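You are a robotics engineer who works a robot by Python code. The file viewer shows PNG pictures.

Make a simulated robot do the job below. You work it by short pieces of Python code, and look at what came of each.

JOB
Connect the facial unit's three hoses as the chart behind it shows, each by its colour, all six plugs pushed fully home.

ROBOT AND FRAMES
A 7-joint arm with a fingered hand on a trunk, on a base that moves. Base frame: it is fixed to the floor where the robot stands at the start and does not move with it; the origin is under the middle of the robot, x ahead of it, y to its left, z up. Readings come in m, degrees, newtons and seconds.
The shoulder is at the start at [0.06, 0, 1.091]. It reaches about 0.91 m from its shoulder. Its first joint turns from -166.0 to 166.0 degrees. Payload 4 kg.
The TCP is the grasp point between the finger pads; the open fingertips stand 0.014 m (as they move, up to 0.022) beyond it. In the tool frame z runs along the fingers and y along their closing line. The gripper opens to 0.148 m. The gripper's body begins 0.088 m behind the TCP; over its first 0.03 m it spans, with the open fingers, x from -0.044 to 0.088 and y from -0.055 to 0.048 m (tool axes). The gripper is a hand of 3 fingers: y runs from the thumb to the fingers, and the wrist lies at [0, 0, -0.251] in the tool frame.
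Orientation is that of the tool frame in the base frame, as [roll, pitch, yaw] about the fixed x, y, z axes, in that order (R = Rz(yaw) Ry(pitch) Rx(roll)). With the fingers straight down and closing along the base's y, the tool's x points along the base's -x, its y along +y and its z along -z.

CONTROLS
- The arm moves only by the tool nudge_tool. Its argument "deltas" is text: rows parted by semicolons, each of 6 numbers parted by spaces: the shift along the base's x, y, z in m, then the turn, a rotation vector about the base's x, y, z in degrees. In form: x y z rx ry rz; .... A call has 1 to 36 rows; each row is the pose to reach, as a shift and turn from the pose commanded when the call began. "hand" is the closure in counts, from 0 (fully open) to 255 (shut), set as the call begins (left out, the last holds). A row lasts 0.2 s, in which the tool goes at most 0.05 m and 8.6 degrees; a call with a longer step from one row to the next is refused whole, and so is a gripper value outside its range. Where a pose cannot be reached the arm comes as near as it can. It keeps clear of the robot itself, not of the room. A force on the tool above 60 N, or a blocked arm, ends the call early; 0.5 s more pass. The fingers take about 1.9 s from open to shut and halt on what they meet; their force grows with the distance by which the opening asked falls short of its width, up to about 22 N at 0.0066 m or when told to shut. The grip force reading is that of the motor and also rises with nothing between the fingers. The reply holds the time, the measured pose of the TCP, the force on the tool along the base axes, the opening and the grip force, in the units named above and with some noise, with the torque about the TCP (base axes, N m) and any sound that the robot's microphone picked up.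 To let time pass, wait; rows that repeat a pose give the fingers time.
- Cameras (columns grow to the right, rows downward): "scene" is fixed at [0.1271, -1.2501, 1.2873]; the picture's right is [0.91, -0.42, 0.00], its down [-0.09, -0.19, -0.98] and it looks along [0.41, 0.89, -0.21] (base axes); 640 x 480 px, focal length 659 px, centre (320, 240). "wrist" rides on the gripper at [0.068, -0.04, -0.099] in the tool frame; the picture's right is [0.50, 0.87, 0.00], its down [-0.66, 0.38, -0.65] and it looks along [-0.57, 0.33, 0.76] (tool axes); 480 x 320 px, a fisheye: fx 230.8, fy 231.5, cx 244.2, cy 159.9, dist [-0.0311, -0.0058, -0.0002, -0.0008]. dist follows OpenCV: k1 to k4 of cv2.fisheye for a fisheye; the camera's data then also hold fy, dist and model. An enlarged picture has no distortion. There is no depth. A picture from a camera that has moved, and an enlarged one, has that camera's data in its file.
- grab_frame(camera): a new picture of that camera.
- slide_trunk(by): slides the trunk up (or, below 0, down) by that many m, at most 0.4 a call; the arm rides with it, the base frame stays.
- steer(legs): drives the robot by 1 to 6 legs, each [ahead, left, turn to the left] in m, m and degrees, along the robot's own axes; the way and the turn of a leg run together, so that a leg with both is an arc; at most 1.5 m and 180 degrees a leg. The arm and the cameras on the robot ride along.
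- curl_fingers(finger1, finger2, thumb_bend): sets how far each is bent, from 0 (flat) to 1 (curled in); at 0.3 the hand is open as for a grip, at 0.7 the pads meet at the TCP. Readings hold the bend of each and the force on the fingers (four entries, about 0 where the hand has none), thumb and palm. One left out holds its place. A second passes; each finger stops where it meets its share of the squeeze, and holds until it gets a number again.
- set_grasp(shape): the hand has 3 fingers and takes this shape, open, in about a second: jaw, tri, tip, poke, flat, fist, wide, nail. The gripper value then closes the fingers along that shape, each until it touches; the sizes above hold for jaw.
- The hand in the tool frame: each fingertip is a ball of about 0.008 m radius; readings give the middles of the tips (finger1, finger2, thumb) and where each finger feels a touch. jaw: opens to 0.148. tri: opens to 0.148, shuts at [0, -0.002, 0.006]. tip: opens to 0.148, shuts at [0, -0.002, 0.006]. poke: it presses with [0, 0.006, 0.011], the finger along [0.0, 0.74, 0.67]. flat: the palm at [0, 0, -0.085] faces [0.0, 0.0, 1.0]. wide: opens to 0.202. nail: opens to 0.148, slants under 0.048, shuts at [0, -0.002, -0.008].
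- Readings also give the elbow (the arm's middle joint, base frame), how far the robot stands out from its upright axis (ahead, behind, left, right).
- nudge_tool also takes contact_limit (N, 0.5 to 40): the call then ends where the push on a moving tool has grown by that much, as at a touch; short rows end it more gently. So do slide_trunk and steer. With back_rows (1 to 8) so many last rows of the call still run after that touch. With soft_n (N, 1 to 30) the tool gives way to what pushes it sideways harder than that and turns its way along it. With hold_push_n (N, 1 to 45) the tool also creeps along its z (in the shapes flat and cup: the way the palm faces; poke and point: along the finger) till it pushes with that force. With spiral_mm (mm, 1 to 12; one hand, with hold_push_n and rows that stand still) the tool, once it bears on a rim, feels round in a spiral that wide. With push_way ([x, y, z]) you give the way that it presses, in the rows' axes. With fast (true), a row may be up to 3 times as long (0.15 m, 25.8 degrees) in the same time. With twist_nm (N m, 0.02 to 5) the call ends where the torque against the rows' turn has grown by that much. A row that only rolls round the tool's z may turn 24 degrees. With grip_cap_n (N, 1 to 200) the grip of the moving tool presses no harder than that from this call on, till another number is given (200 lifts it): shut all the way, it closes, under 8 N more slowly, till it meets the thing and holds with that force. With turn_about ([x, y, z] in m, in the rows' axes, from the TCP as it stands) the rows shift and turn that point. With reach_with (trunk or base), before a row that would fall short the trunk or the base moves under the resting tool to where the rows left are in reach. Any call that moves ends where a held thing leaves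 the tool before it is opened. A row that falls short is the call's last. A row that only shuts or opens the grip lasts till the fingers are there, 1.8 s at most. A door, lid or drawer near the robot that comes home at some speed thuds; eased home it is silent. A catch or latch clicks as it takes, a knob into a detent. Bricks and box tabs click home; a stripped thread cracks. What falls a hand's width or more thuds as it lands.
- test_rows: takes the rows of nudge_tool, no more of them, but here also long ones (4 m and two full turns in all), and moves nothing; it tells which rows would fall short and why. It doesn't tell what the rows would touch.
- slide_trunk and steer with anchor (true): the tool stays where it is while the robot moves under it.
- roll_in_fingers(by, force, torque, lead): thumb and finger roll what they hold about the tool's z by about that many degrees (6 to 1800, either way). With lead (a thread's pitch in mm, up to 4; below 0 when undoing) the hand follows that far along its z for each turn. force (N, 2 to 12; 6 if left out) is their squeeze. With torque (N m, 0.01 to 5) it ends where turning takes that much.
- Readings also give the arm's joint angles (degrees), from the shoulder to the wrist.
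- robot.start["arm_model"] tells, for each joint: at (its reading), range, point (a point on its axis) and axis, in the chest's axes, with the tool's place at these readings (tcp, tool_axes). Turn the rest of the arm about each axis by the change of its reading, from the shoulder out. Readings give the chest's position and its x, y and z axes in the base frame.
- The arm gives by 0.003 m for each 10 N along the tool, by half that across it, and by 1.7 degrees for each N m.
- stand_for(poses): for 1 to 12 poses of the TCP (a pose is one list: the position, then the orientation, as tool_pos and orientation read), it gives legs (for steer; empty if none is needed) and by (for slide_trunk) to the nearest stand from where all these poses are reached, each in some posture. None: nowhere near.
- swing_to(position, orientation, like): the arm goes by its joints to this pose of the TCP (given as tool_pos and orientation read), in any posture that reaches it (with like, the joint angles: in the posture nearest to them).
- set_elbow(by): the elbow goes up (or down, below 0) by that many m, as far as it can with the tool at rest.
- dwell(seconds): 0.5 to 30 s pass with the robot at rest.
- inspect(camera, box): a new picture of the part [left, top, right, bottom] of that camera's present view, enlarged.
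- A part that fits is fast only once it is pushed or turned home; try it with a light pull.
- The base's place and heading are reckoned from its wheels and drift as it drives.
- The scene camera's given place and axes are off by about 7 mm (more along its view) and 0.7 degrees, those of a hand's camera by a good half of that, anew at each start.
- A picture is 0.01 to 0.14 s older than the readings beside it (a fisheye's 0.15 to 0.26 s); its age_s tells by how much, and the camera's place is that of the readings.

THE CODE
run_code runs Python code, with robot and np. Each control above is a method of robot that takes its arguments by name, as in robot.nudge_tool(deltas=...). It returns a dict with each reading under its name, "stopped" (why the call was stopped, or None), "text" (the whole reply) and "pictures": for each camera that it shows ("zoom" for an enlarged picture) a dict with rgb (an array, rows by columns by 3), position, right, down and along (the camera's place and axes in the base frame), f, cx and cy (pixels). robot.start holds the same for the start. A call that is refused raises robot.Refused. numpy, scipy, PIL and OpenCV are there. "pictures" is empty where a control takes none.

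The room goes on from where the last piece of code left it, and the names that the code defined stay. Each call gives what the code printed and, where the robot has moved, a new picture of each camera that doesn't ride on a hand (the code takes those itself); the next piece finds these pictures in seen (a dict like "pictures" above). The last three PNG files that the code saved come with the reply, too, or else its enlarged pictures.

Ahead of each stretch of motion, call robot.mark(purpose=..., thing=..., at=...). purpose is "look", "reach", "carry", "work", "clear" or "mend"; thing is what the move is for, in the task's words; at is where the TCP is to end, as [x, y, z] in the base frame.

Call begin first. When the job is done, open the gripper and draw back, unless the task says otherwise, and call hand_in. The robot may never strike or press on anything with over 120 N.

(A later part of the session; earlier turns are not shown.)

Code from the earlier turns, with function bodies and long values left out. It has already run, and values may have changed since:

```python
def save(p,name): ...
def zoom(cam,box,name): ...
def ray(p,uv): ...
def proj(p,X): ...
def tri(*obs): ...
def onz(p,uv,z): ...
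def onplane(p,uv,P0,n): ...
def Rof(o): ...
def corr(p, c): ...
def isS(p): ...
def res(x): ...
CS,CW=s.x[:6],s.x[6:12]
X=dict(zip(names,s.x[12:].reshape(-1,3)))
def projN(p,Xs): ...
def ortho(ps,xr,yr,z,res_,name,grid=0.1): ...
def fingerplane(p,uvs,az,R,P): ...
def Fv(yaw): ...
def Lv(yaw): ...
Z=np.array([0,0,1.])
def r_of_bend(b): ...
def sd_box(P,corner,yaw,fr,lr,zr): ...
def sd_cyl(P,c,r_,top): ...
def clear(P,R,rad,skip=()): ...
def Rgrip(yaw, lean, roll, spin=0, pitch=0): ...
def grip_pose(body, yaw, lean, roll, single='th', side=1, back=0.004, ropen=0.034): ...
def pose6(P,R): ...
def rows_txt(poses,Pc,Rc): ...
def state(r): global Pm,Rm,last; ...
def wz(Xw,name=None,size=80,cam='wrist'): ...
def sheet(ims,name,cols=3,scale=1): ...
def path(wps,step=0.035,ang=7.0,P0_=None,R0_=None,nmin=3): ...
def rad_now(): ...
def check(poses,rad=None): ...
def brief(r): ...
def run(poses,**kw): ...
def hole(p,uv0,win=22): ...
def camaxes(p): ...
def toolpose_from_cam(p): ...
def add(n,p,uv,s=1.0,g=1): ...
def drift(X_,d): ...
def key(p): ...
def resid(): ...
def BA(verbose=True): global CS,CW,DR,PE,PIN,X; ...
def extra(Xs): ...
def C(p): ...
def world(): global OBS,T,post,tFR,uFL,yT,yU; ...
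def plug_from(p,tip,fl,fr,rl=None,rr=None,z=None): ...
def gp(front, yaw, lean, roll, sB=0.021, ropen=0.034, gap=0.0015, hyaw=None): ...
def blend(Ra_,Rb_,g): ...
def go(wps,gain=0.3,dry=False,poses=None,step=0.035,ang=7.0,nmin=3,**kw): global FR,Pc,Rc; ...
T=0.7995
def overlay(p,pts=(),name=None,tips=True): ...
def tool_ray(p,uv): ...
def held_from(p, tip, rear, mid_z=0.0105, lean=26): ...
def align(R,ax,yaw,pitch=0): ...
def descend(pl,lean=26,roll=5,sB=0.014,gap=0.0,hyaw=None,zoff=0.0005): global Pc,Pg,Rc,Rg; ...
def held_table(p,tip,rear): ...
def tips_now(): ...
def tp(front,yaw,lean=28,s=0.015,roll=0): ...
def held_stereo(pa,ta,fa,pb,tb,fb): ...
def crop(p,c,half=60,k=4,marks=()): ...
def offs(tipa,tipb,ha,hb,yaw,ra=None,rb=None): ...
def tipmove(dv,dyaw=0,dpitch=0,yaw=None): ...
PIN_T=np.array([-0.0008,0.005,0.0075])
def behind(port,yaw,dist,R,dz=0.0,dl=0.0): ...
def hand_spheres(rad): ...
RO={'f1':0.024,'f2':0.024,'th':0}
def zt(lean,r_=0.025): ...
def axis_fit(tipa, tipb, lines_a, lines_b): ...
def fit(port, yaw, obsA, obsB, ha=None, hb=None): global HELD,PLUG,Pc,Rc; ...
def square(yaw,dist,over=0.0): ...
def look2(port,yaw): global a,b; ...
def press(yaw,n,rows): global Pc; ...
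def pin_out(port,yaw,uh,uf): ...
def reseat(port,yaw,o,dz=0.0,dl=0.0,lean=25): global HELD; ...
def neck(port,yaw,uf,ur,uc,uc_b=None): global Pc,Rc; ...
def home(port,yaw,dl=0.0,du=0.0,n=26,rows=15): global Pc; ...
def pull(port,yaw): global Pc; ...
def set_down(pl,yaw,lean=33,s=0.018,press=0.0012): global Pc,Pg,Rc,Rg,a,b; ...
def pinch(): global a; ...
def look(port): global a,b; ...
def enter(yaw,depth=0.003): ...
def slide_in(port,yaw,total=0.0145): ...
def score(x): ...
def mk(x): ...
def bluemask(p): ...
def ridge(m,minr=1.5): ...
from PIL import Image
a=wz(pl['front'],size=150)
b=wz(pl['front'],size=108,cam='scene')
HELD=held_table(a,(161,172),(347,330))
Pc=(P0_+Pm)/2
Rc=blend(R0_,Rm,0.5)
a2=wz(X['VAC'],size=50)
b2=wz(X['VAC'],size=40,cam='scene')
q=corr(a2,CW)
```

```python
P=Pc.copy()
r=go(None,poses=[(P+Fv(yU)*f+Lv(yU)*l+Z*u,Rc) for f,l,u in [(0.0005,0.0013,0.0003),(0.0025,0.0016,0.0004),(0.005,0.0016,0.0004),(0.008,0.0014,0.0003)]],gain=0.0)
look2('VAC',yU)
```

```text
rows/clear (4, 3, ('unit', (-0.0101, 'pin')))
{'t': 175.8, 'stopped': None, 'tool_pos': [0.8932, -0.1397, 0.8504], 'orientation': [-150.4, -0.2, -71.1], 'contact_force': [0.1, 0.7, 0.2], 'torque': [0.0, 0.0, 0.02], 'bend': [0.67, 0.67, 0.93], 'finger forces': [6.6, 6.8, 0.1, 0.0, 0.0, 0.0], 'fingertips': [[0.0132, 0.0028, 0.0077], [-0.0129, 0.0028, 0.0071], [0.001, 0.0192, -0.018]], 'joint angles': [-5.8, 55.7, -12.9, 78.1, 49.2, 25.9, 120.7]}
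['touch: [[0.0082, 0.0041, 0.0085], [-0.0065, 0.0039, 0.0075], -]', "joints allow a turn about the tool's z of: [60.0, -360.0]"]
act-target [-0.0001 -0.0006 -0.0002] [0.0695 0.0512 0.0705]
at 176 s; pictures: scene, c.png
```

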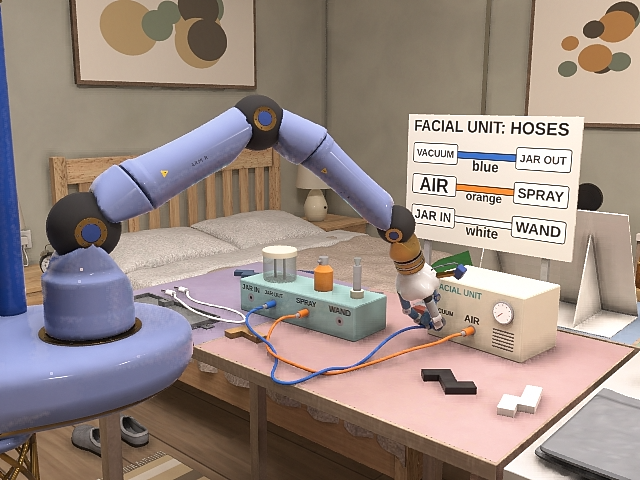

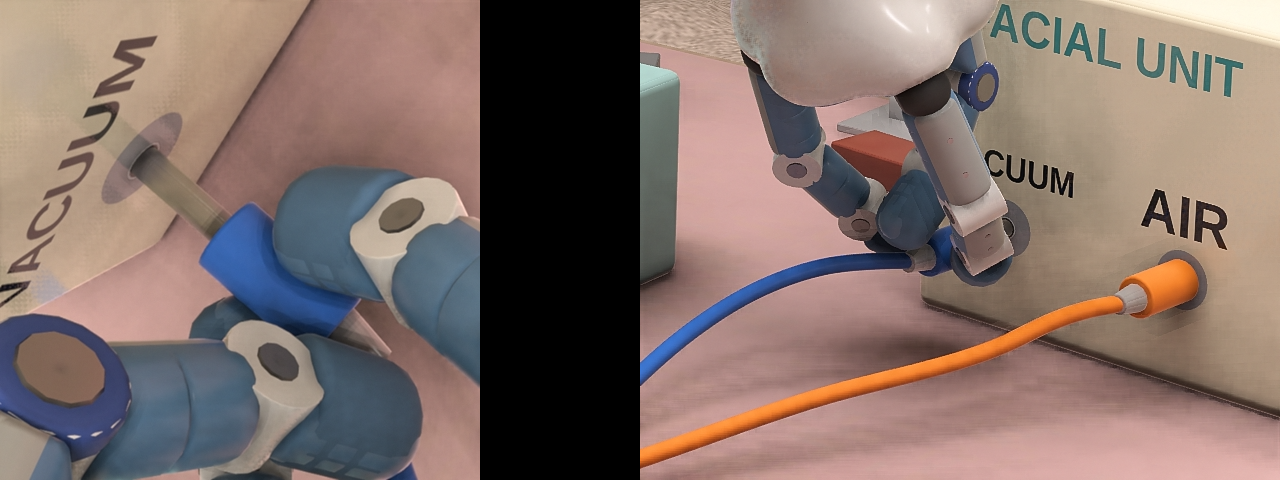

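```python
P=Pc.copy()
r=go(None,poses=[(P+Fv(yU)*f,Rc) for f in (0.0025,0.0055,0.008,0.009)],gain=0.0)
look2('VAC',yU); sheet([crop(a,(200,200),120,3),b],'c.png',2)
```

```text
rows/clear (4, 3, ('unit', (-0.0191, 'pin')))
{'t': 177.0, 'stopped': None, 'tool_pos': [0.901, -0.1377, 0.8515], 'orientation': [-150.5, -0.3, -71.2], 'contact_force': [-3.0, -1.0, 0.1], 'torque': [0.0, 0.07, 0.02], 'bend': [0.66, 0.66, 0.92], 'finger forces': [7.3, 7.7, 0.0, 0.0, 0.0, 0.1], 'fingertips': [[0.013, 0.0042, 0.0078], [-0.013, 0.0043, 0.0085], [0.001, 0.0192, -0.018]], 'joint angles': [-6.6, 57.1, -14.1, 75.3, 48.5, 27.3, 122.6]}
['touch: [[0.0072, 0.0048, 0.0085], [-0.0074, 0.006, 0.0084], -]', "joints allow a turn about the tool's z of: [60.0, -360.0]"]
act-target [-0.0007 -0.0005  0.0004] [-0.1063  0.0991 -0.0211]
at 177 s; pictures: scene, c.png
```

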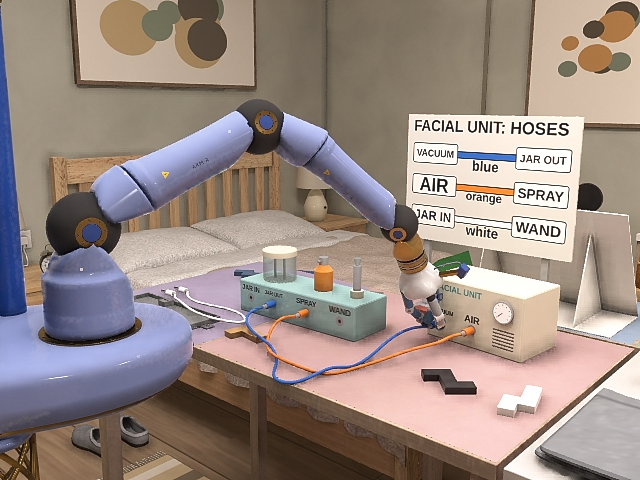

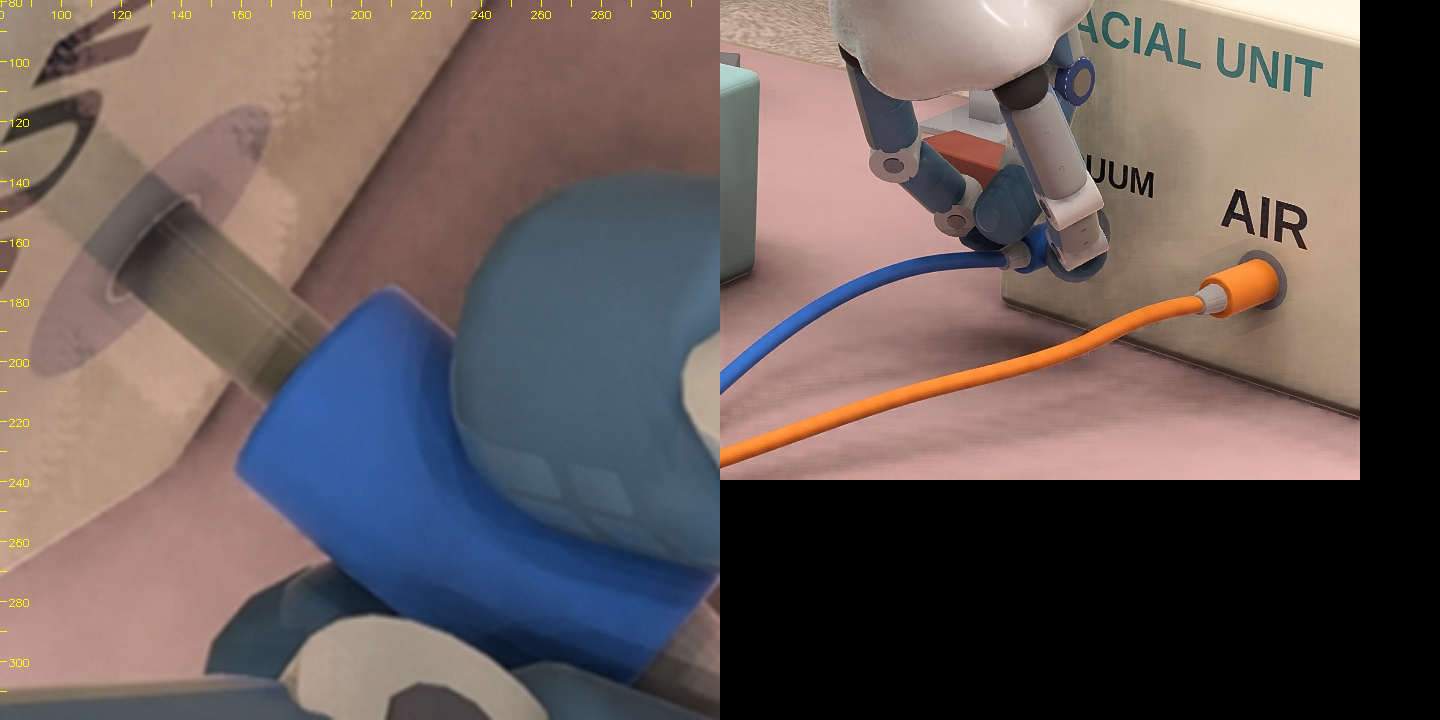

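```python
o=pin_out('VAC',yU,(131,162),(184,206))
P=Pc.copy()
r=go(None,poses=[(P+Fv(yU)*f,Rc) for f in (0.002,0.0038,0.0045)],gain=0.0)
look2('VAC',yU); sheet([crop(a,(200,200),120,3),b],'c.png',2); print(clear(Pm,Rm,rad_now()))
```

```text
pin out 0.0127
rows/clear (3, 2, ('unit', (-0.0236, 'pin')))
{'t': 178.0, 'stopped': None, 'tool_pos': [0.9037, -0.1368, 0.8506], 'orientation': [-150.5, -0.3, -71.1], 'contact_force': [-7.4, -1.7, 0.5], 'torque': [-0.01, 0.08, 0.01], 'bend': [0.66, 0.66, 0.91], 'finger forces': [7.3, 8.6, 0.0, 0.0, 0.0, 0.0], 'fingertips': [[0.0125, 0.0047, 0.0083], [-0.013, 0.0056, 0.0081], [0.001, 0.0192, -0.018]], 'joint angles': [-6.8, 57.6, -14.6, 74.3, 48.3, 28.0, 123.3]}
['touch: [[0.0074, 0.0064, 0.009], [-0.0081, 0.0059, 0.0079], -]', "joints allow a turn about the tool's z of: [60.0, -360.0]"]
act-target [-0.002  -0.0025 -0.0001] [-0.1092  0.1791  0.0479]
{'unit': (-0.0207, 'pin'), 'teal': (0.0697, 'f2_1'), 'wand': (0.099, 'palm')}
at 178 s; pictures: scene, c.png
```

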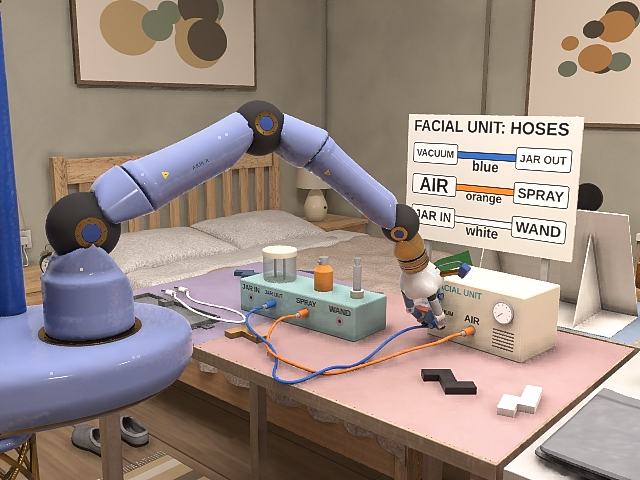

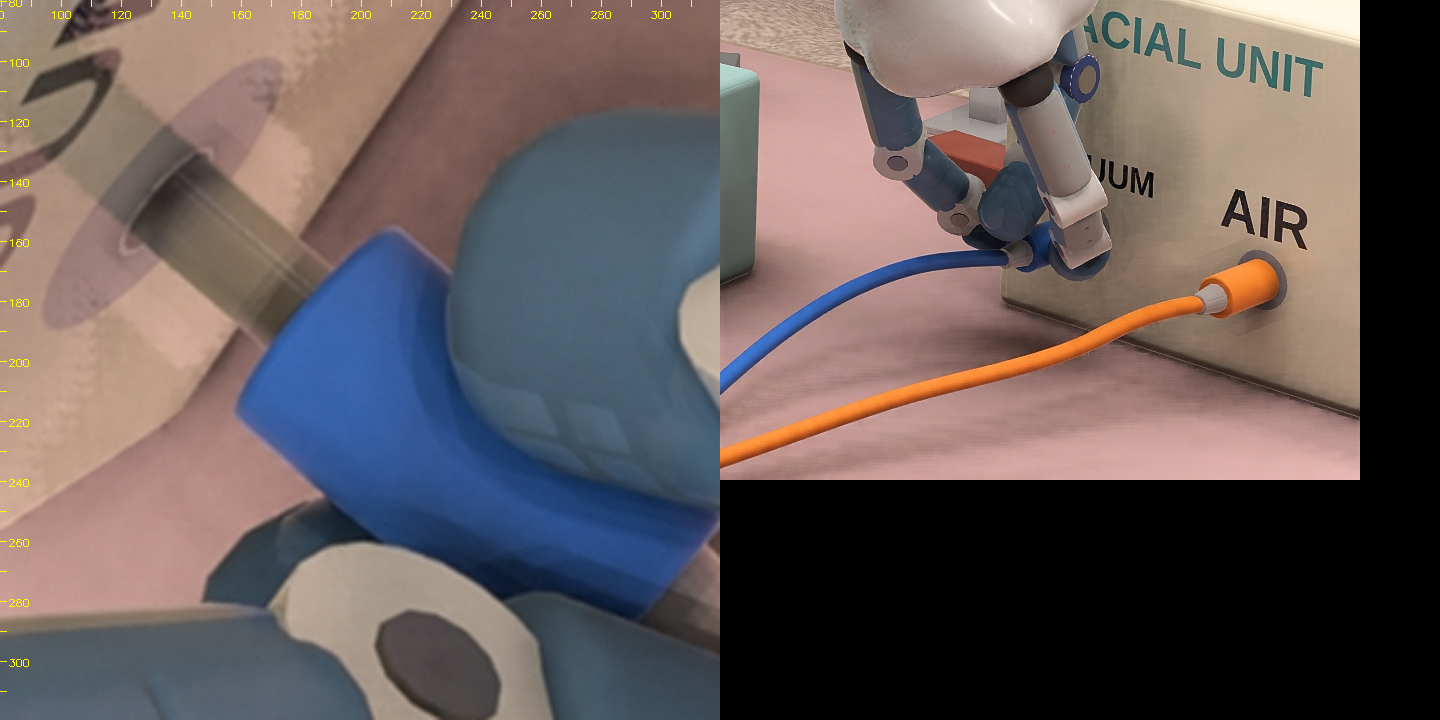

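```python
o=pin_out('VAC',yU,(135,145),(184,186))
HELD_=HELD; HELD=None
R=Rgrip(yU,27,0,90); print(clear(behind('VAC',yU,0.029,R,-0.002),R,rad_now()))
r=reseat('VAC',yU,o-0.002,dz=-0.002,lean=27)
sheet([crop(a,(290,290),120,3),b],'c.png',2)
```

```text
pin out 0.0116
{'unit': (0.0067, 'th_1'), 'teal': (0.0723, 'f2_1'), 'wand': (0.102, 'palm')}
[-0.0193 -0.0027 -0.005 ]
rows/clear (4, 0, ('unit', (0.0062, 'th_1')))
{'t': 180.2, 'stopped': None, 'tool_pos': [0.8882, -0.1457, 0.8443], 'orientation': [-152.7, 0.1, -71.1], 'contact_force': [1.1, -0.9, 0.0], 'torque': [-0.04, 0.01, -0.01], 'bend': [0.62, 0.62, 0.9], 'finger forces': [0.0, 0.1, 0.0, 0.0, 0.0, 0.0], 'fingertips': [[0.0204, 0.0112, 0.0076], [-0.0204, 0.0105, 0.0058], [0.001, 0.0192, -0.018]], 'joint angles': [-6.7, 56.6, -15.2, 76.8, 47.7, 28.7, 123.2]}
["joints allow a turn about the tool's z of: [60.0, -360.0]"]
act-target [-0.0001 -0.0015 -0.0007] [ 0.2443 -0.2396  0.0415]
at 180 s; pictures: scene, c.png
```

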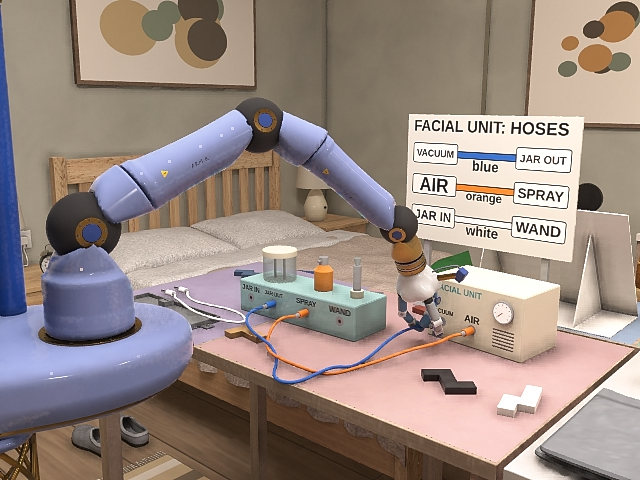

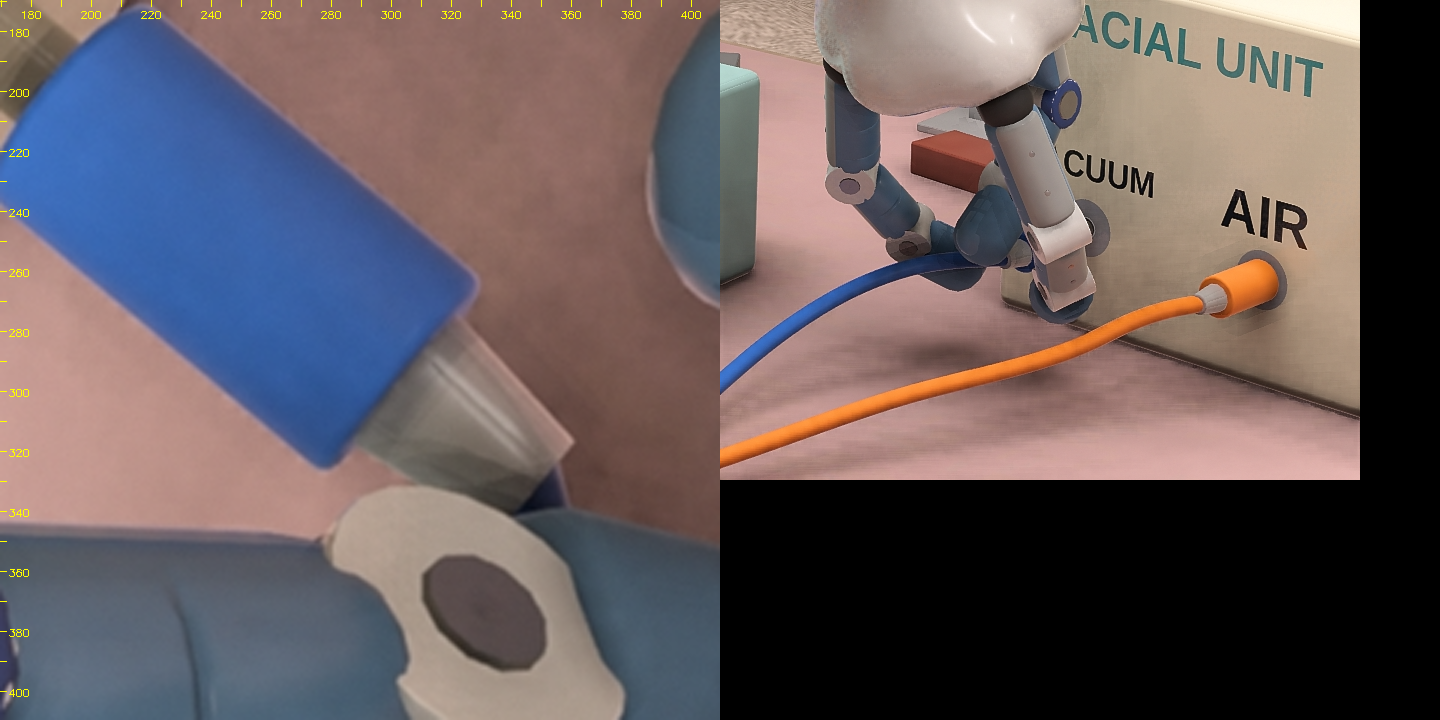

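```python
out=neck('VAC',yU,(193,203),(303.5,293.5),(348,332),(287,258))
print(Rc.T@Z, PIN_T)
```

```text
cone end rel. port [-0.0476 -0.001   0.    ] [0.0005, 0.0005]
[-0.0116 -0.0005  0.    ] [-0.0022 -0.0232  0.0203]
[-0.0374 -0.0007  0.    ] [-0.002  -0.0003  0.0085]
[-0.0478 -0.0005  0.    ] [-0.0022  0.0089  0.0037]
[-0.0005 -0.4549 -0.8905] [-0.0008  0.005   0.0075]
at 180 s; pictures: none, as the robot has not moved
```

```python
robot.mark(purpose='work',thing='push the blue plug home in VACUUM',at=list(Pc+Fv(yU)*0.013))
r=home('VAC',yU,dl=0.001,du=0.0005,rows=14)
```

```text
{'t': 181.3, 'stopped': None, 'tool_pos': [0.8866, -0.1458, 0.8435], 'orientation': [-152.7, 0.0, -71.1], 'contact_force': [-4.6, 0.8, 0.3], 'torque': [0.03, 0.0, -0.04], 'bend': [0.71, 0.68, 0.93], 'finger forces': [4.8, 3.3, 0.0, 0.0, 0.0, 0.1], 'fingertips': [[0.0076, 0.0045, 0.0024], [-0.0122, 0.0052, 0.0041], [0.0003, 0.0198, -0.0188]], 'joint angles': [-6.7, 56.6, -15.1, 77.0, 47.7, 28.6, 123.1]}
['mean force: [-2.36, 0.11, -0.29]', 'touch: [[0.0023, 0.0038, 0.003], [-0.0059, 0.0032, 0.0031], -]']
rows/clear (14, 0, ('unit', (0.0205, 'th_1')))
{'t': 184.5, 'stopped': None, 'tool_pos': [0.907, -0.1384, 0.8463], 'orientation': [-153.4, 0.3, -71.1], 'contact_force': [-20.8, -5.4, 1.8], 'torque': [-0.06, 0.14, 0.01], 'bend': [0.69, 0.66, 0.9], 'finger forces': [12.8, 11.4, 0.1, 0.1, 0.0, 0.0], 'fingertips': [[0.0068, 0.0093, 0.0035], [-0.0122, 0.0114, 0.0053], [0.0003, 0.019, -0.0177]], 'joint angles': [-8.4, 60.5, -18.3, 69.0, 45.7, 33.5, 128.7]}
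['mean force: [-17.27, -4.58, 0.54]', 'touch: [[0.0038, 0.0088, 0.005], [-0.0082, 0.0089, 0.0053], -]', "joints allow a turn about the tool's z of: [50.0, -360.0]", 'heard: snap']
act-target [0.0181 0.0047 0.0001] [0.1401 0.5816 0.0206]
went [ 0.0186 -0.0004  0.0006]
at 184 s; pictures: scene, c.png
```

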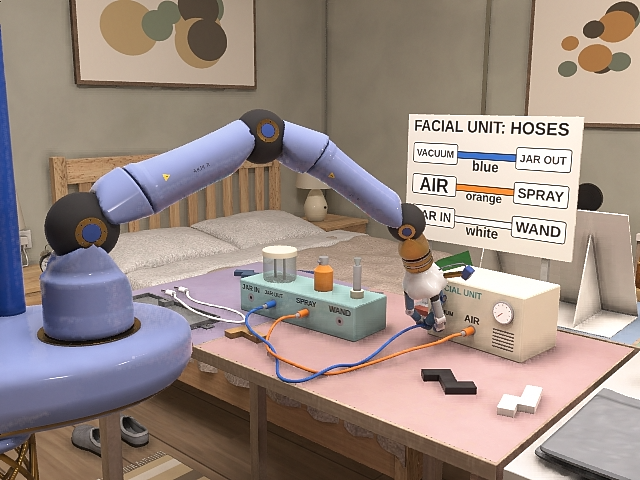

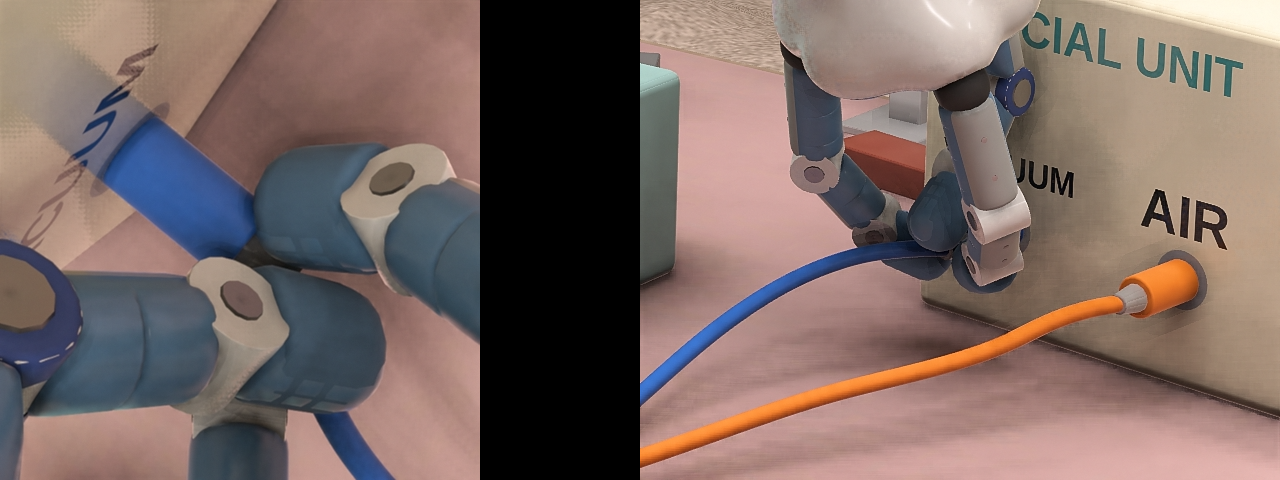

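```python
pull('VAC',yU)
bw=zoom('scene',[140,265,270,345],'b.png')
```

```text
rows/clear (4, 0, ('unit', (0.0075, 'th_1')))
{'t': 186.3, 'stopped': None, 'tool_pos': [0.8966, -0.1404, 0.8451], 'orientation': [-153.0, 0.1, -71.2], 'contact_force': [2.5, 1.7, -1.8], 'torque': [0.0, -0.01, -0.01], 'bend': [0.71, 0.69, 0.89], 'finger forces': [5.9, 5.8, 0.0, 0.1, 0.0, 0.1], 'fingertips': [[0.0088, 0.0038, 0.0027], [-0.0116, 0.0033, 0.004], [0.0, 0.0199, -0.0228]], 'joint angles': [-7.7, 58.3, -16.5, 73.6, 46.9, 30.5, 125.7]}
['touch: [[0.0028, 0.0029, 0.0032], [-0.0057, 0.0024, 0.0043], -]', "joints allow a turn about the tool's z of: [50.0, -360.0]"]
act-target [ 0.0069  0.0042 -0.0012] [ 0.0003 -0.5112 -0.066 ]
pull 2.915484871809836
at 186 s; pictures: scene, c.png, b.png
```

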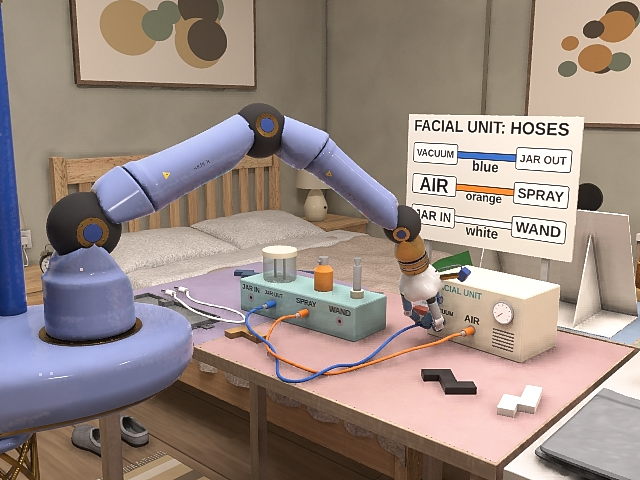

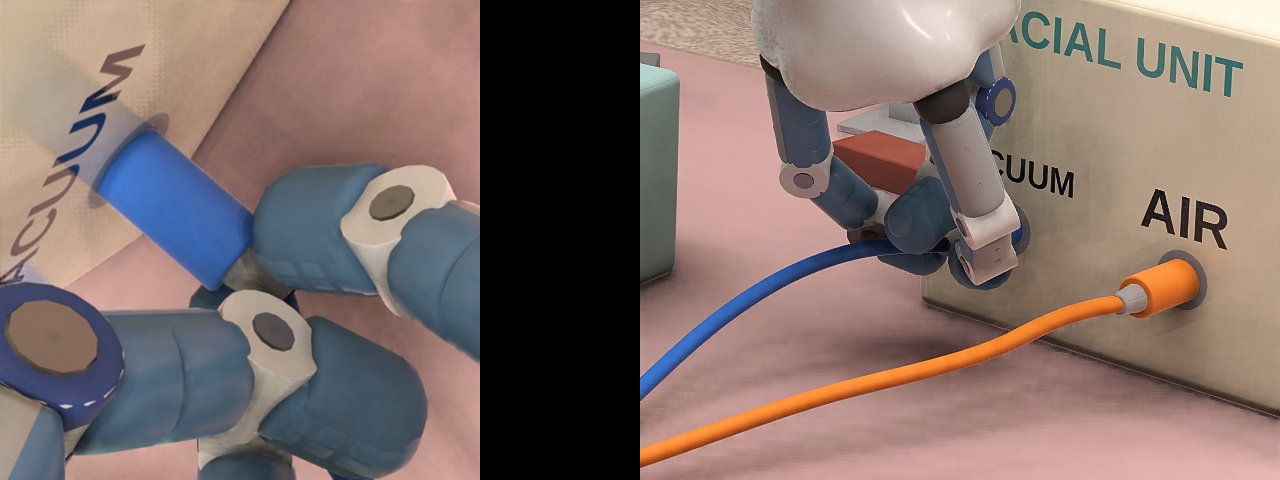

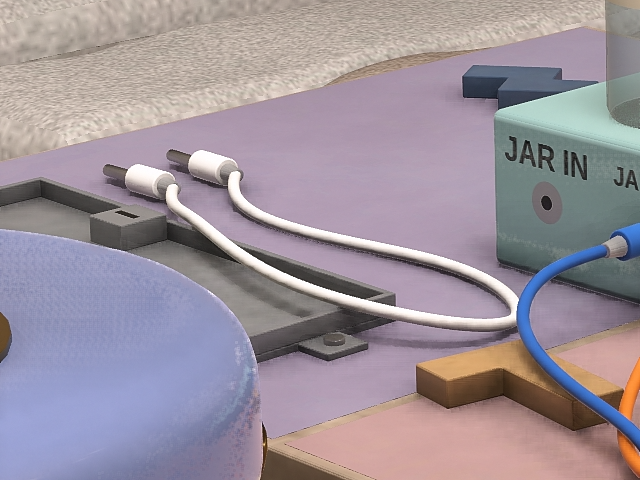

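```python
bz=zoom('scene',[152,276,200,312],'b.png')
q=C(bw)
for nm,uv,h in [('tipW1',(108,171),.008),('rearW1',(163,184),.008),('tipW2',(171,156),.008),('rearW2',(226,171),.008),('apex',(516,310),.004),('tray corner',(395,295),.02),('tray corner2',(40,180),.02),('lock',(128,212),.03),('wood1',(417,364),.016),('wood2',(520,341),.016),('wood3',(575,402),.016),('wood4',(620,385),.016),('wood5',(449,382),.016),('wood6',(505,367),.016),('navy',(463,73),.016),('navy2',(498,91),.016),('navy3',(560,68),.016),('boxFL',(497,262),0)]:
    print(nm,onz(q,uv,T+h).round(3))
print(last['text'])
```

```text
tipW1 [0.45  0.448 0.808]
rearW1 [0.471 0.412 0.808]
tipW2 [0.487 0.464 0.808]
rearW2 [0.507 0.424 0.807]
apex [0.58  0.151 0.804]
tray corner [0.521 0.148 0.819]
tray corner2 [0.406 0.403 0.819]
lock [0.429 0.295 0.83 ]
wood1 [0.506 0.063 0.816]
wood2 [0.557 0.075 0.816]
wood3 [ 0.554 -0.009  0.816]
wood4 [0.578 0.003 0.816]
wood5 [0.512 0.035 0.816]
wood6 [0.54  0.044 0.816]
navy [0.678 0.548 0.816]
navy2 [0.684 0.5   0.816]
navy3 [0.734 0.538 0.816]
boxFL [0.599 0.238 0.8  ]
t: 186.3
tool_pos: [0.8966, -0.1404, 0.8451]
orientation: [-153.0, 0.1, -71.2]
contact_force: [2.5, 1.7, -1.8]
torque: [0.0, -0.01, -0.01]
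finger_gap: 0.0173
gripper_force: 6.0
shape: fingers
bend: [0.71, 0.69, 0.89]
finger forces: [5.9, 5.8, 0.0, 0.1, 0.0, 0.1]
fingertips: [[0.0088, 0.0038, 0.0027], [-0.0116, 0.0033, 0.004], [0.0, 0.0199, -0.0228]]
touch: [[0.0028, 0.0029, 0.0032], [-0.0057, 0.0024, 0.0043], -]
joint angles: [-7.7, 58.3, -16.5, 73.6, 46.9, 30.5, 125.7]
elbow: [0.5238, -0.1256, 1.2391]
joints allow a turn about the tool's z of: [50.0, -360.0]
trunk travel left (down, up): [-0.528, 0.062]
robot x, y, heading: [0.1579, -0.1548, -0.2]
stands out: [0.769, 0.332, 0.331, 0.309]
chest position: [0.1597, -0.1552, 1.0998]
chest axes: [[1.0, -0.0047, -0.0008], [0.0047, 1.0, -0.0002], [0.0008, 0.0002, 1.0]]
at 186 s; pictures: b.png
```

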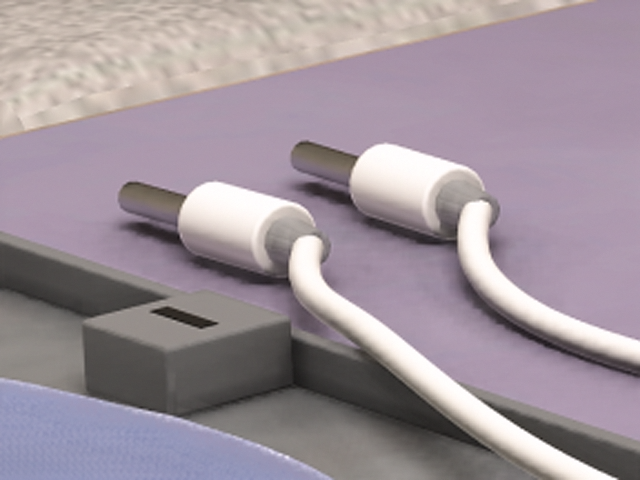

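```python
q=C(bz); z=T+0.008
W={}
for nm,(ut,uf,ur) in {'W1':((131,196),(203,218),(288,244)),'W2':((303,156),(376,179),(459,205))}.items():
    t,f,r_=[onz(q,u,z) for u in (ut,uf,ur)]; d=t-r_; W[nm]=(t,f,r_); print(nm,t,f,r_,np.degrees(np.arctan2(d[1],d[0])),np.linalg.norm(d))
S,N=hand_spheres(RO)
Pg,Rg=tp(W['W2'][1],118,32,0.018); Pg[2]=zt(32)
for s,n in zip(S,N):
    w=Pg+Rg@s[:3]
    if w[2]<T+0.05: print(n,((w-W['W2'][1])@np.array([Fv(118),Lv(118),Z]).T).round(4),s[3])
```

```text
W1 [0.4499 0.4509 0.8075] [0.4597 0.4298 0.8075] [0.471  0.4053 0.8075] 114.82046934905374 0.0502730445586208
W2 [0.4874 0.4667 0.8075] [0.497  0.4443 0.8075] [0.5078 0.4194 0.8075] 113.3313333464384 0.051519388677785785
f1_1 [-0.0574 -0.0446  0.0332] 0.01
f1_1 [-0.0521 -0.0422  0.0273] 0.01
f1_1 [-0.0468 -0.0398  0.0215] 0.01
f1_1 [-0.0415 -0.0374  0.0156] 0.01
f1_2 [-0.0362 -0.035   0.0097] 0.01
f1_2 [-0.0327 -0.0319  0.0075] 0.01
f1_2 [-0.0291 -0.0288  0.0052] 0.01
f1_2 [-0.0256 -0.0256  0.003 ] 0.01
f1_tip [-0.0221 -0.0225  0.0007] 0.009
f2_1 [-0.0574  0.0446  0.0332] 0.01
f2_1 [-0.0521  0.0422  0.0273] 0.01
f2_1 [-0.0468  0.0398  0.0215] 0.01
f2_1 [-0.0415  0.0374  0.0156] 0.01
f2_2 [-0.0362  0.035   0.0097] 0.01
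f2_2 [-0.0327  0.0319  0.0075] 0.01
f2_2 [-0.0291  0.0288  0.0052] 0.01
f2_2 [-0.0256  0.0256  0.003 ] 0.01
f2_tip [-0.0221  0.0225  0.0007] 0.009
th_2 [-0.0249 -0.      0.0355] 0.01
th_2 [-0.0288  0.      0.0313] 0.01
th_2 [-0.0327  0.      0.0271] 0.01
th_2 [-0.0365 -0.      0.0229] 0.01
th_tip [-0.0404 -0.      0.0187] 0.009
at 186 s; pictures: none, as the robot has not moved
```

```python
RH={'f1':0.021,'f2':0.021,'th':0}
yw=114; fr=W['W2'][1].copy()
Pg,Rg=tp(fr,yw,31,0.018); Pg[2]=zt(31)
wps=[(Pc+Z*0.03-Fv(yU)*0.016,Rc),(np.array([0.76,-0.15,0.915]),Rgrip(25,28,0,90)),(np.array([0.575,0.03,0.925]),Rgrip(58,29,0,90)),(np.array([0.515,0.28,0.905]),Rgrip(98,31,0,90)),(Pg+Z*0.048,Rg)]
pp=path(wps,step=0.042,ang=7.5,P0_=Pc,R0_=Rc)
for P,R in pp: print(P.round(3),clear(P,R,RH))
print(robot.test_rows(deltas=rows_txt(pp,Pc,Rc))['text'])
```

```text
[ 0.89  -0.144  0.864] {'unit': (0.0192, 'th_1'), 'teal': (0.067, 'f2_1'), 'wand': (0.0969, 'f2_1')}
[ 0.869 -0.147  0.885] {'unit': (0.0404, 'th_1'), 'teal': (0.067, 'f2_1'), 'wand': (0.0928, 'f2_1')}
[ 0.83  -0.149  0.901] {'teal': (0.061, 'f2_1'), 'unit': (0.0806, 'th_1'), 'wand': (0.0929, 'f2_1')}
[ 0.786 -0.15   0.911] {'teal': (0.0519, 'f2_2'), 'wand': (0.1013, 'f2_2'), 'unit': (0.1241, 'th_1')}
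[ 0.749 -0.149  0.916] {'teal': (0.0561, 'f2_2'), 'wand': (0.1146, 'f2_2'), 'unit': (0.1595, 'th_1')}
[ 0.714 -0.137  0.919] {'teal': (0.0644, 'f2_tip'), 'wand': (0.1161, 'th_1'), 'spray': (0.1765, 'f2_2')}
[ 0.679 -0.113  0.921] {'teal': (0.0788, 'f1_tip'), 'wand': (0.1173, 'th_1'), 'spray': (0.1637, 'th_1')}
[ 0.647 -0.08   0.923] {'teal': (0.0884, 'f1_tip'), 'wand': (0.1257, 'th_1'), 'spray': (0.1477, 'th_1')}
[ 0.617 -0.043  0.924] {'teal': (0.0969, 'f1_tip'), 'spray': (0.1377, 'th_1'), 'wand': (0.1386, 'cam')}
[ 0.593 -0.005  0.925] {'teal': (0.1007, 'f1_tip'), 'wand': (0.1354, 'cam'), 'spray': (0.1365, 'th_1')}
[0.575 0.03  0.925] {'teal': (0.0999, 'f1_tip'), 'spray': (0.1373, 'cam'), 'wand': (0.139, 'cam')}
[0.561 0.065 0.924] {'teal': (0.0948, 'f1_tip'), 'spray': (0.1238, 'cam'), 'jar': (0.1286, 'th_1')}
[0.549 0.104 0.922] {'teal': (0.0869, 'f1_2'), 'jar': (0.1142, 'th_1'), 'spray': (0.1183, 'cam')}
[0.539 0.144 0.919] {'teal': (0.0761, 'f1_2'), 'jar': (0.0929, 'cam'), 'spray': (0.1241, 'cam')}
[0.53  0.186 0.916] {'teal': (0.0634, 'f1_2'), 'jar': (0.0734, 'cam'), 'spray': (0.1422, 'cam')}
[0.522 0.227 0.911] {'teal': (0.049, 'f1_2'), 'jar': (0.0676, 'cam'), 'spray': (0.1701, 'cam')}
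[0.516 0.268 0.906] {'teal': (0.0414, 'f1_2'), 'jar': (0.0772, 'cam'), 'spray': (0.1959, 'palm')}
[0.512 0.308 0.901] {'teal': (0.0545, 'f1_1'), 'jar': (0.0889, 'palm'), 'spray': (0.2114, 'wrist')}
[0.508 0.348 0.892] {'teal': (0.082, 'f1_1'), 'jar': (0.1077, 'palm'), 'spray': (0.2205, 'wrist')}
[0.505 0.387 0.882] {'teal': (0.1129, 'palm'), 'jar': (0.1198, 'wrist'), 'spray': (0.2344, 'wrist')}
[0.503 0.417 0.873] {'jar': (0.1282, 'wrist'), 'teal': (0.1322, 'palm'), 'spray': (0.248, 'wrist')}
[0.503 0.431 0.869] {'jar': (0.1307, 'wrist'), 'teal': (0.1422, 'palm'), 'spray': (0.2552, 'wrist')}
every row is in reach
fingertips at the last pose, as now bent (base frame): [[0.511, 0.433, 0.865], [0.494, 0.426, 0.864], [0.515, 0.405, 0.879]]
at 186 s; pictures: scene
```

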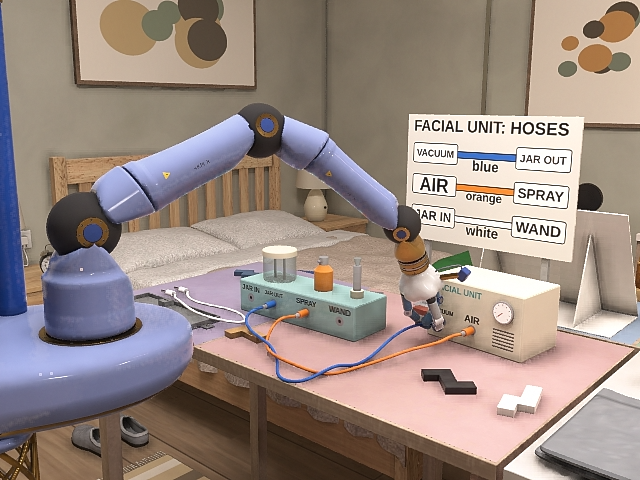

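```python
robot.mark(purpose='clear',thing='blue hose plug in VACUUM',at=list(wps[0][0]))
r=robot.curl_fingers(finger1=0.63,finger2=0.63); state(r); brief(r)
robot.mark(purpose='reach',thing='white hose plug',at=list(Pg))
r=go(wps,step=0.042,ang=7.5)
a=wz(fr,size=150); b=wz(fr,size=80,cam='scene')
sheet([crop(a,proj(corr(a,CW),fr),120,3),a['rgb']],'c.png',2)
Image.fromarray(FR['rgb']).resize((1200,800),Image.LANCZOS).save('w.png')
bv=zoom('scene',[400,290,490,350],'b.png')
```

```text
{'t': 188.0, 'stopped': None, 'tool_pos': [0.8966, -0.1407, 0.846], 'orientation': [-152.9, 0.2, -71.1], 'contact_force': [0.0, 0.3, -0.1], 'torque': [0.0, -0.01, -0.01], 'bend': [0.63, 0.63, 0.91], 'finger forces': [0.0, 0.0, 0.0, 0.0, 0.1, 0.0], 'fingertips': [[0.0187, 0.0101, 0.0068], [-0.0183, 0.0108, 0.0054], [-0.0007, 0.019, -0.0185]], 'joint angles': [-7.7, 58.2, -16.5, 73.7, 46.9, 30.5, 125.5]}
['mean force: [0.59, 0.28, -0.2]']
rows/clear (22, 0, ('unit', (0.0192, 'th_1')))
{'t': 192.8, 'stopped': None, 'tool_pos': [0.5006, 0.4324, 0.867], 'orientation': [-149.4, -0.1, 24.4], 'contact_force': [-0.1, 0.4, -0.1], 'torque': [0.02, 0.02, -0.02], 'bend': [0.63, 0.63, 0.9], 'finger forces': [0.0, 0.0, 0.1, 0.0, 0.0, 0.0], 'fingertips': [[0.0187, 0.0101, 0.0068], [-0.0183, 0.0108, 0.0054], [0.0002, 0.0205, -0.0184]], 'joint angles': [-50.6, 56.9, 7.5, 71.5, 32.0, 40.5, 96.6]}
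["joints allow a turn about the tool's z of: [90.0, -320.0]"]
act-target [-0.0017  0.0009 -0.0016] [-0.3104 -0.1976  0.4551]
at 193 s; pictures: scene, c.png, w.png, b.png
```

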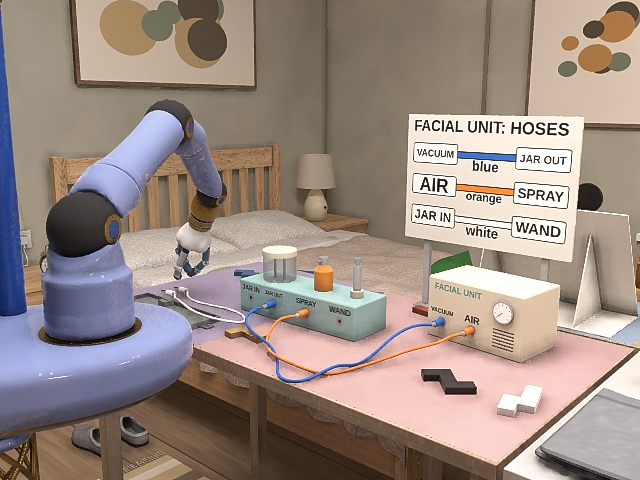

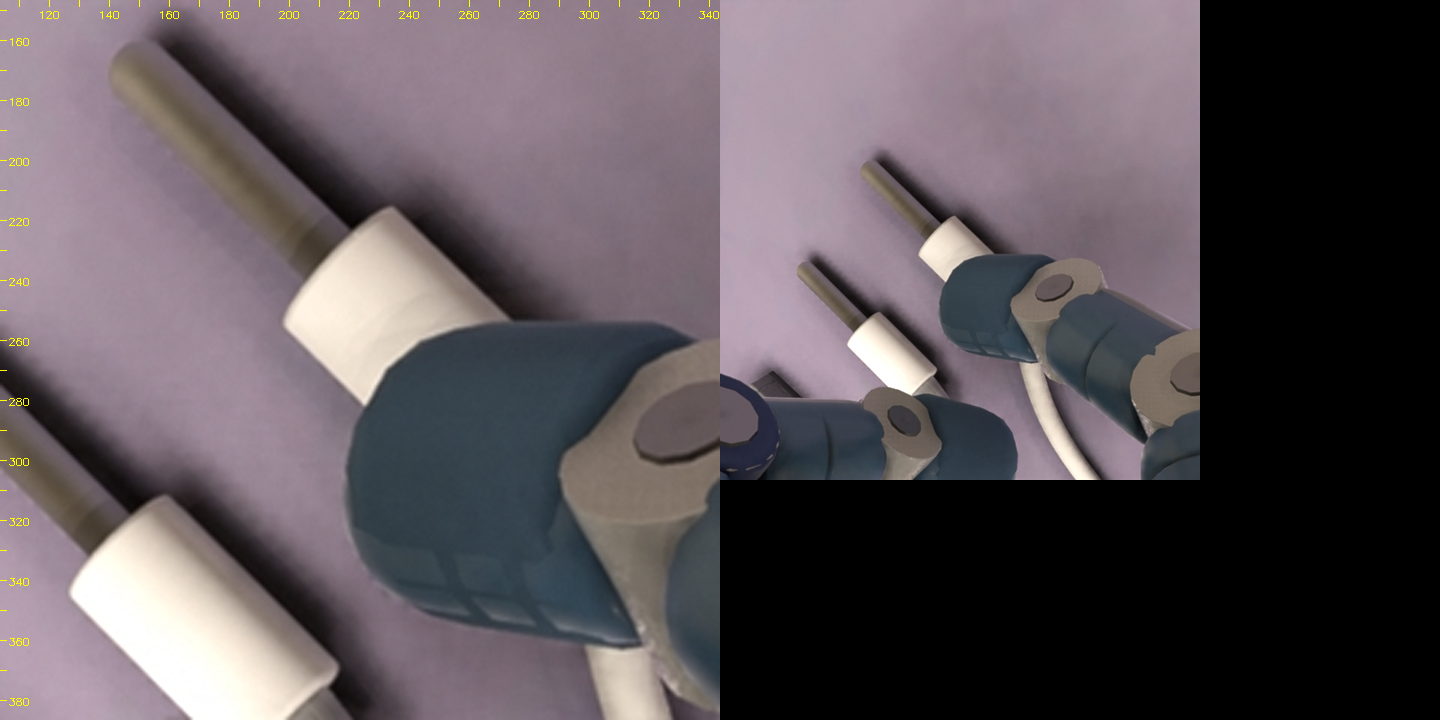

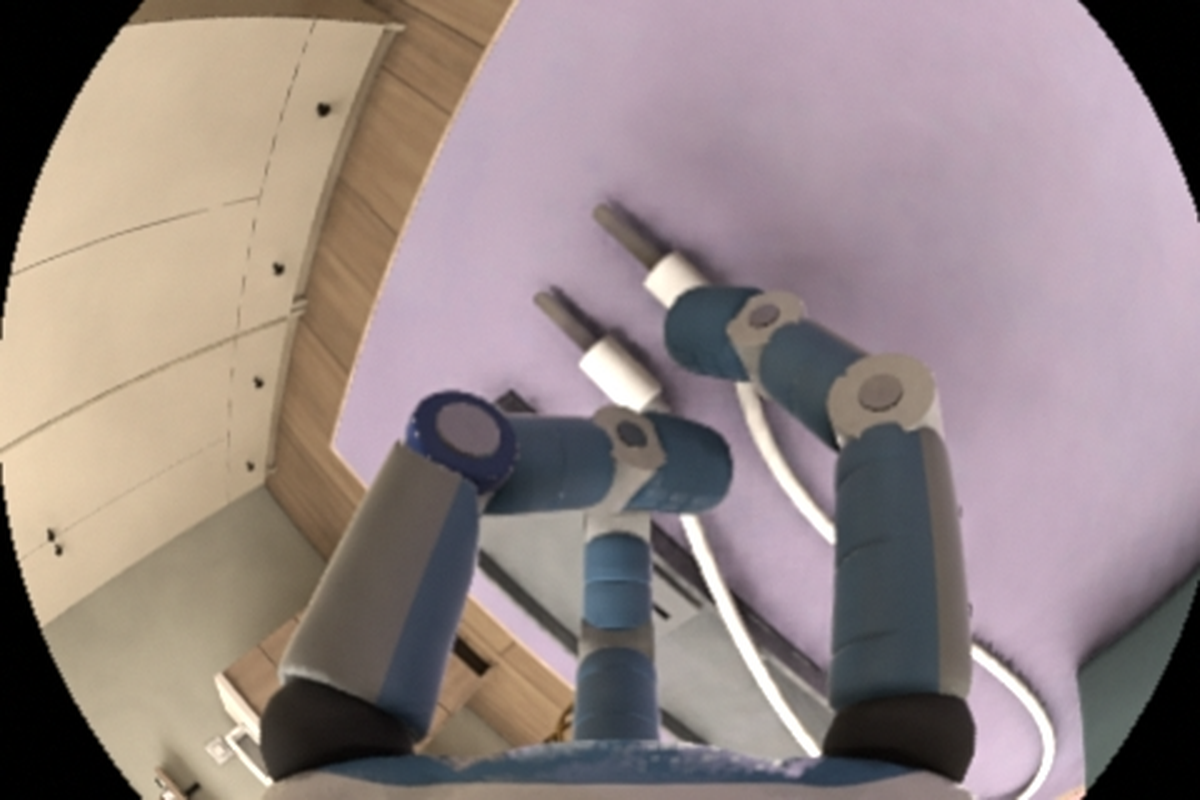

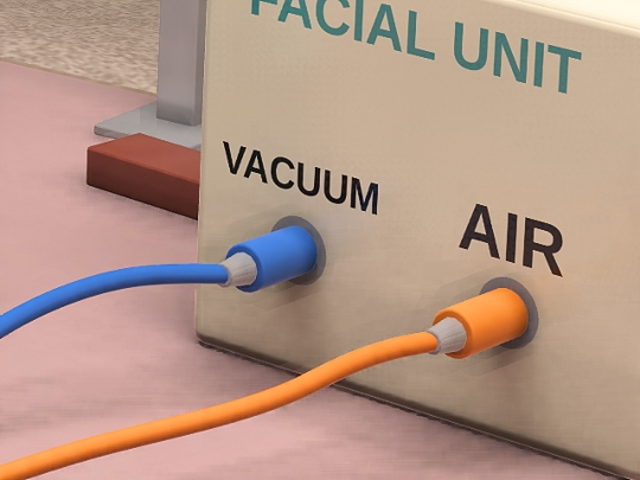

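```python
pl=plug_from(a,(143,163),(198,255),(234,215)); print(pl)
pl1=plug_from(a,(79,264),(126,344),(159,311),(185,403),(217,369)); print(pl1)
qa=corr(a,CW)
print(tri((qa,(150,170)),(C(bz),(303,156))), tri((qa,(216,235)),(C(bz),(376,179))), tri((qa,(142.5,327.5)),(C(bz),(203,218))))
```

```text
{'front': array([0.4988, 0.4534, 0.8075]), 'tip': array([0.4889, 0.4814, 0.8075]), 'yaw': np.float64(109.60194241335562), 'w': np.float64(0.01609084130185694), 'pin': np.float64(0.029675142143157467)}
{'front': array([0.4619, 0.4392, 0.8075]), 'tip': array([0.4519, 0.4667, 0.8075]), 'yaw': np.float64(109.96625621834558), 'w': np.float64(0.01782790614810277), 'pin': np.float64(0.029246973532894478), 'rear': array([0.4711, 0.4144, 0.8075]), 'yaw2': np.float64(110.18361975093802), 'L': np.float64(0.026447962495558145)}
(array([0.4892, 0.4789, 0.8045]), [0.0008, 0.0008]) (array([0.4985, 0.4534, 0.8051]), [0.0005, 0.0005]) (array([0.4611, 0.439 , 0.8052]), [0.0005, 0.0005])
at 193 s; pictures: none, as the robot has not moved
```

```python
lean=31; yw=110
P0_,R0_=toolpose_from_cam(a); Pc=(P0_+Pm)/2; Rc=blend(R0_,Rm,0.5)
Pg,Rg=tp(pl['front']-Lv(yw)*0.0005,yw,lean,0.018); Pg[2]=zt(lean)-0.001
hs=[0.040,0.029,0.017,0.007,0.002,0.0]; ks=[0.3,0.75,1,1,1,1]
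pp=[]
for h,k in zip(hs,ks):
    P=Pc*(1-k)+Pg*k; P[2]=Pg[2]+h; pp.append((P,blend(Rc,Rg,k)))
robot.mark(purpose='reach',thing='white hose plug',at=list(Pg))
r=go(None,poses=pp,gain=0.2)
a=wz(pl['front'],size=150); b=wz(pl['front'],size=80,cam='scene'); sheet([overlay(a),overlay(b)],'c.png',2)
```

```text
rows/clear (6, 5, ('jar', (0.1093, 'wrist')))
{'t': 194.3, 'stopped': None, 'tool_pos': [0.5058, 0.4398, 0.8212], 'orientation': [-148.8, 0.0, 19.8], 'contact_force': [0.2, 0.4, -0.5], 'torque': [-0.01, 0.0, 0.03], 'bend': [0.63, 0.63, 0.91], 'finger forces': [0.0, 0.1, 0.1, 0.0, 0.1, 0.0], 'fingertips': [[0.0187, 0.0101, 0.0068], [-0.0183, 0.0108, 0.0054], [0.0002, 0.0186, -0.0183]], 'joint angles': [-50.7, 61.9, 8.1, 70.7, 34.3, 34.4, 96.9]}
["joints allow a turn about the tool's z of: [90.0, -330.0]"]
act-target [ 0.0028 -0.0004  0.002 ] [ 0.268   0.0767 -0.2191]
at 195 s; pictures: scene, c.png
```

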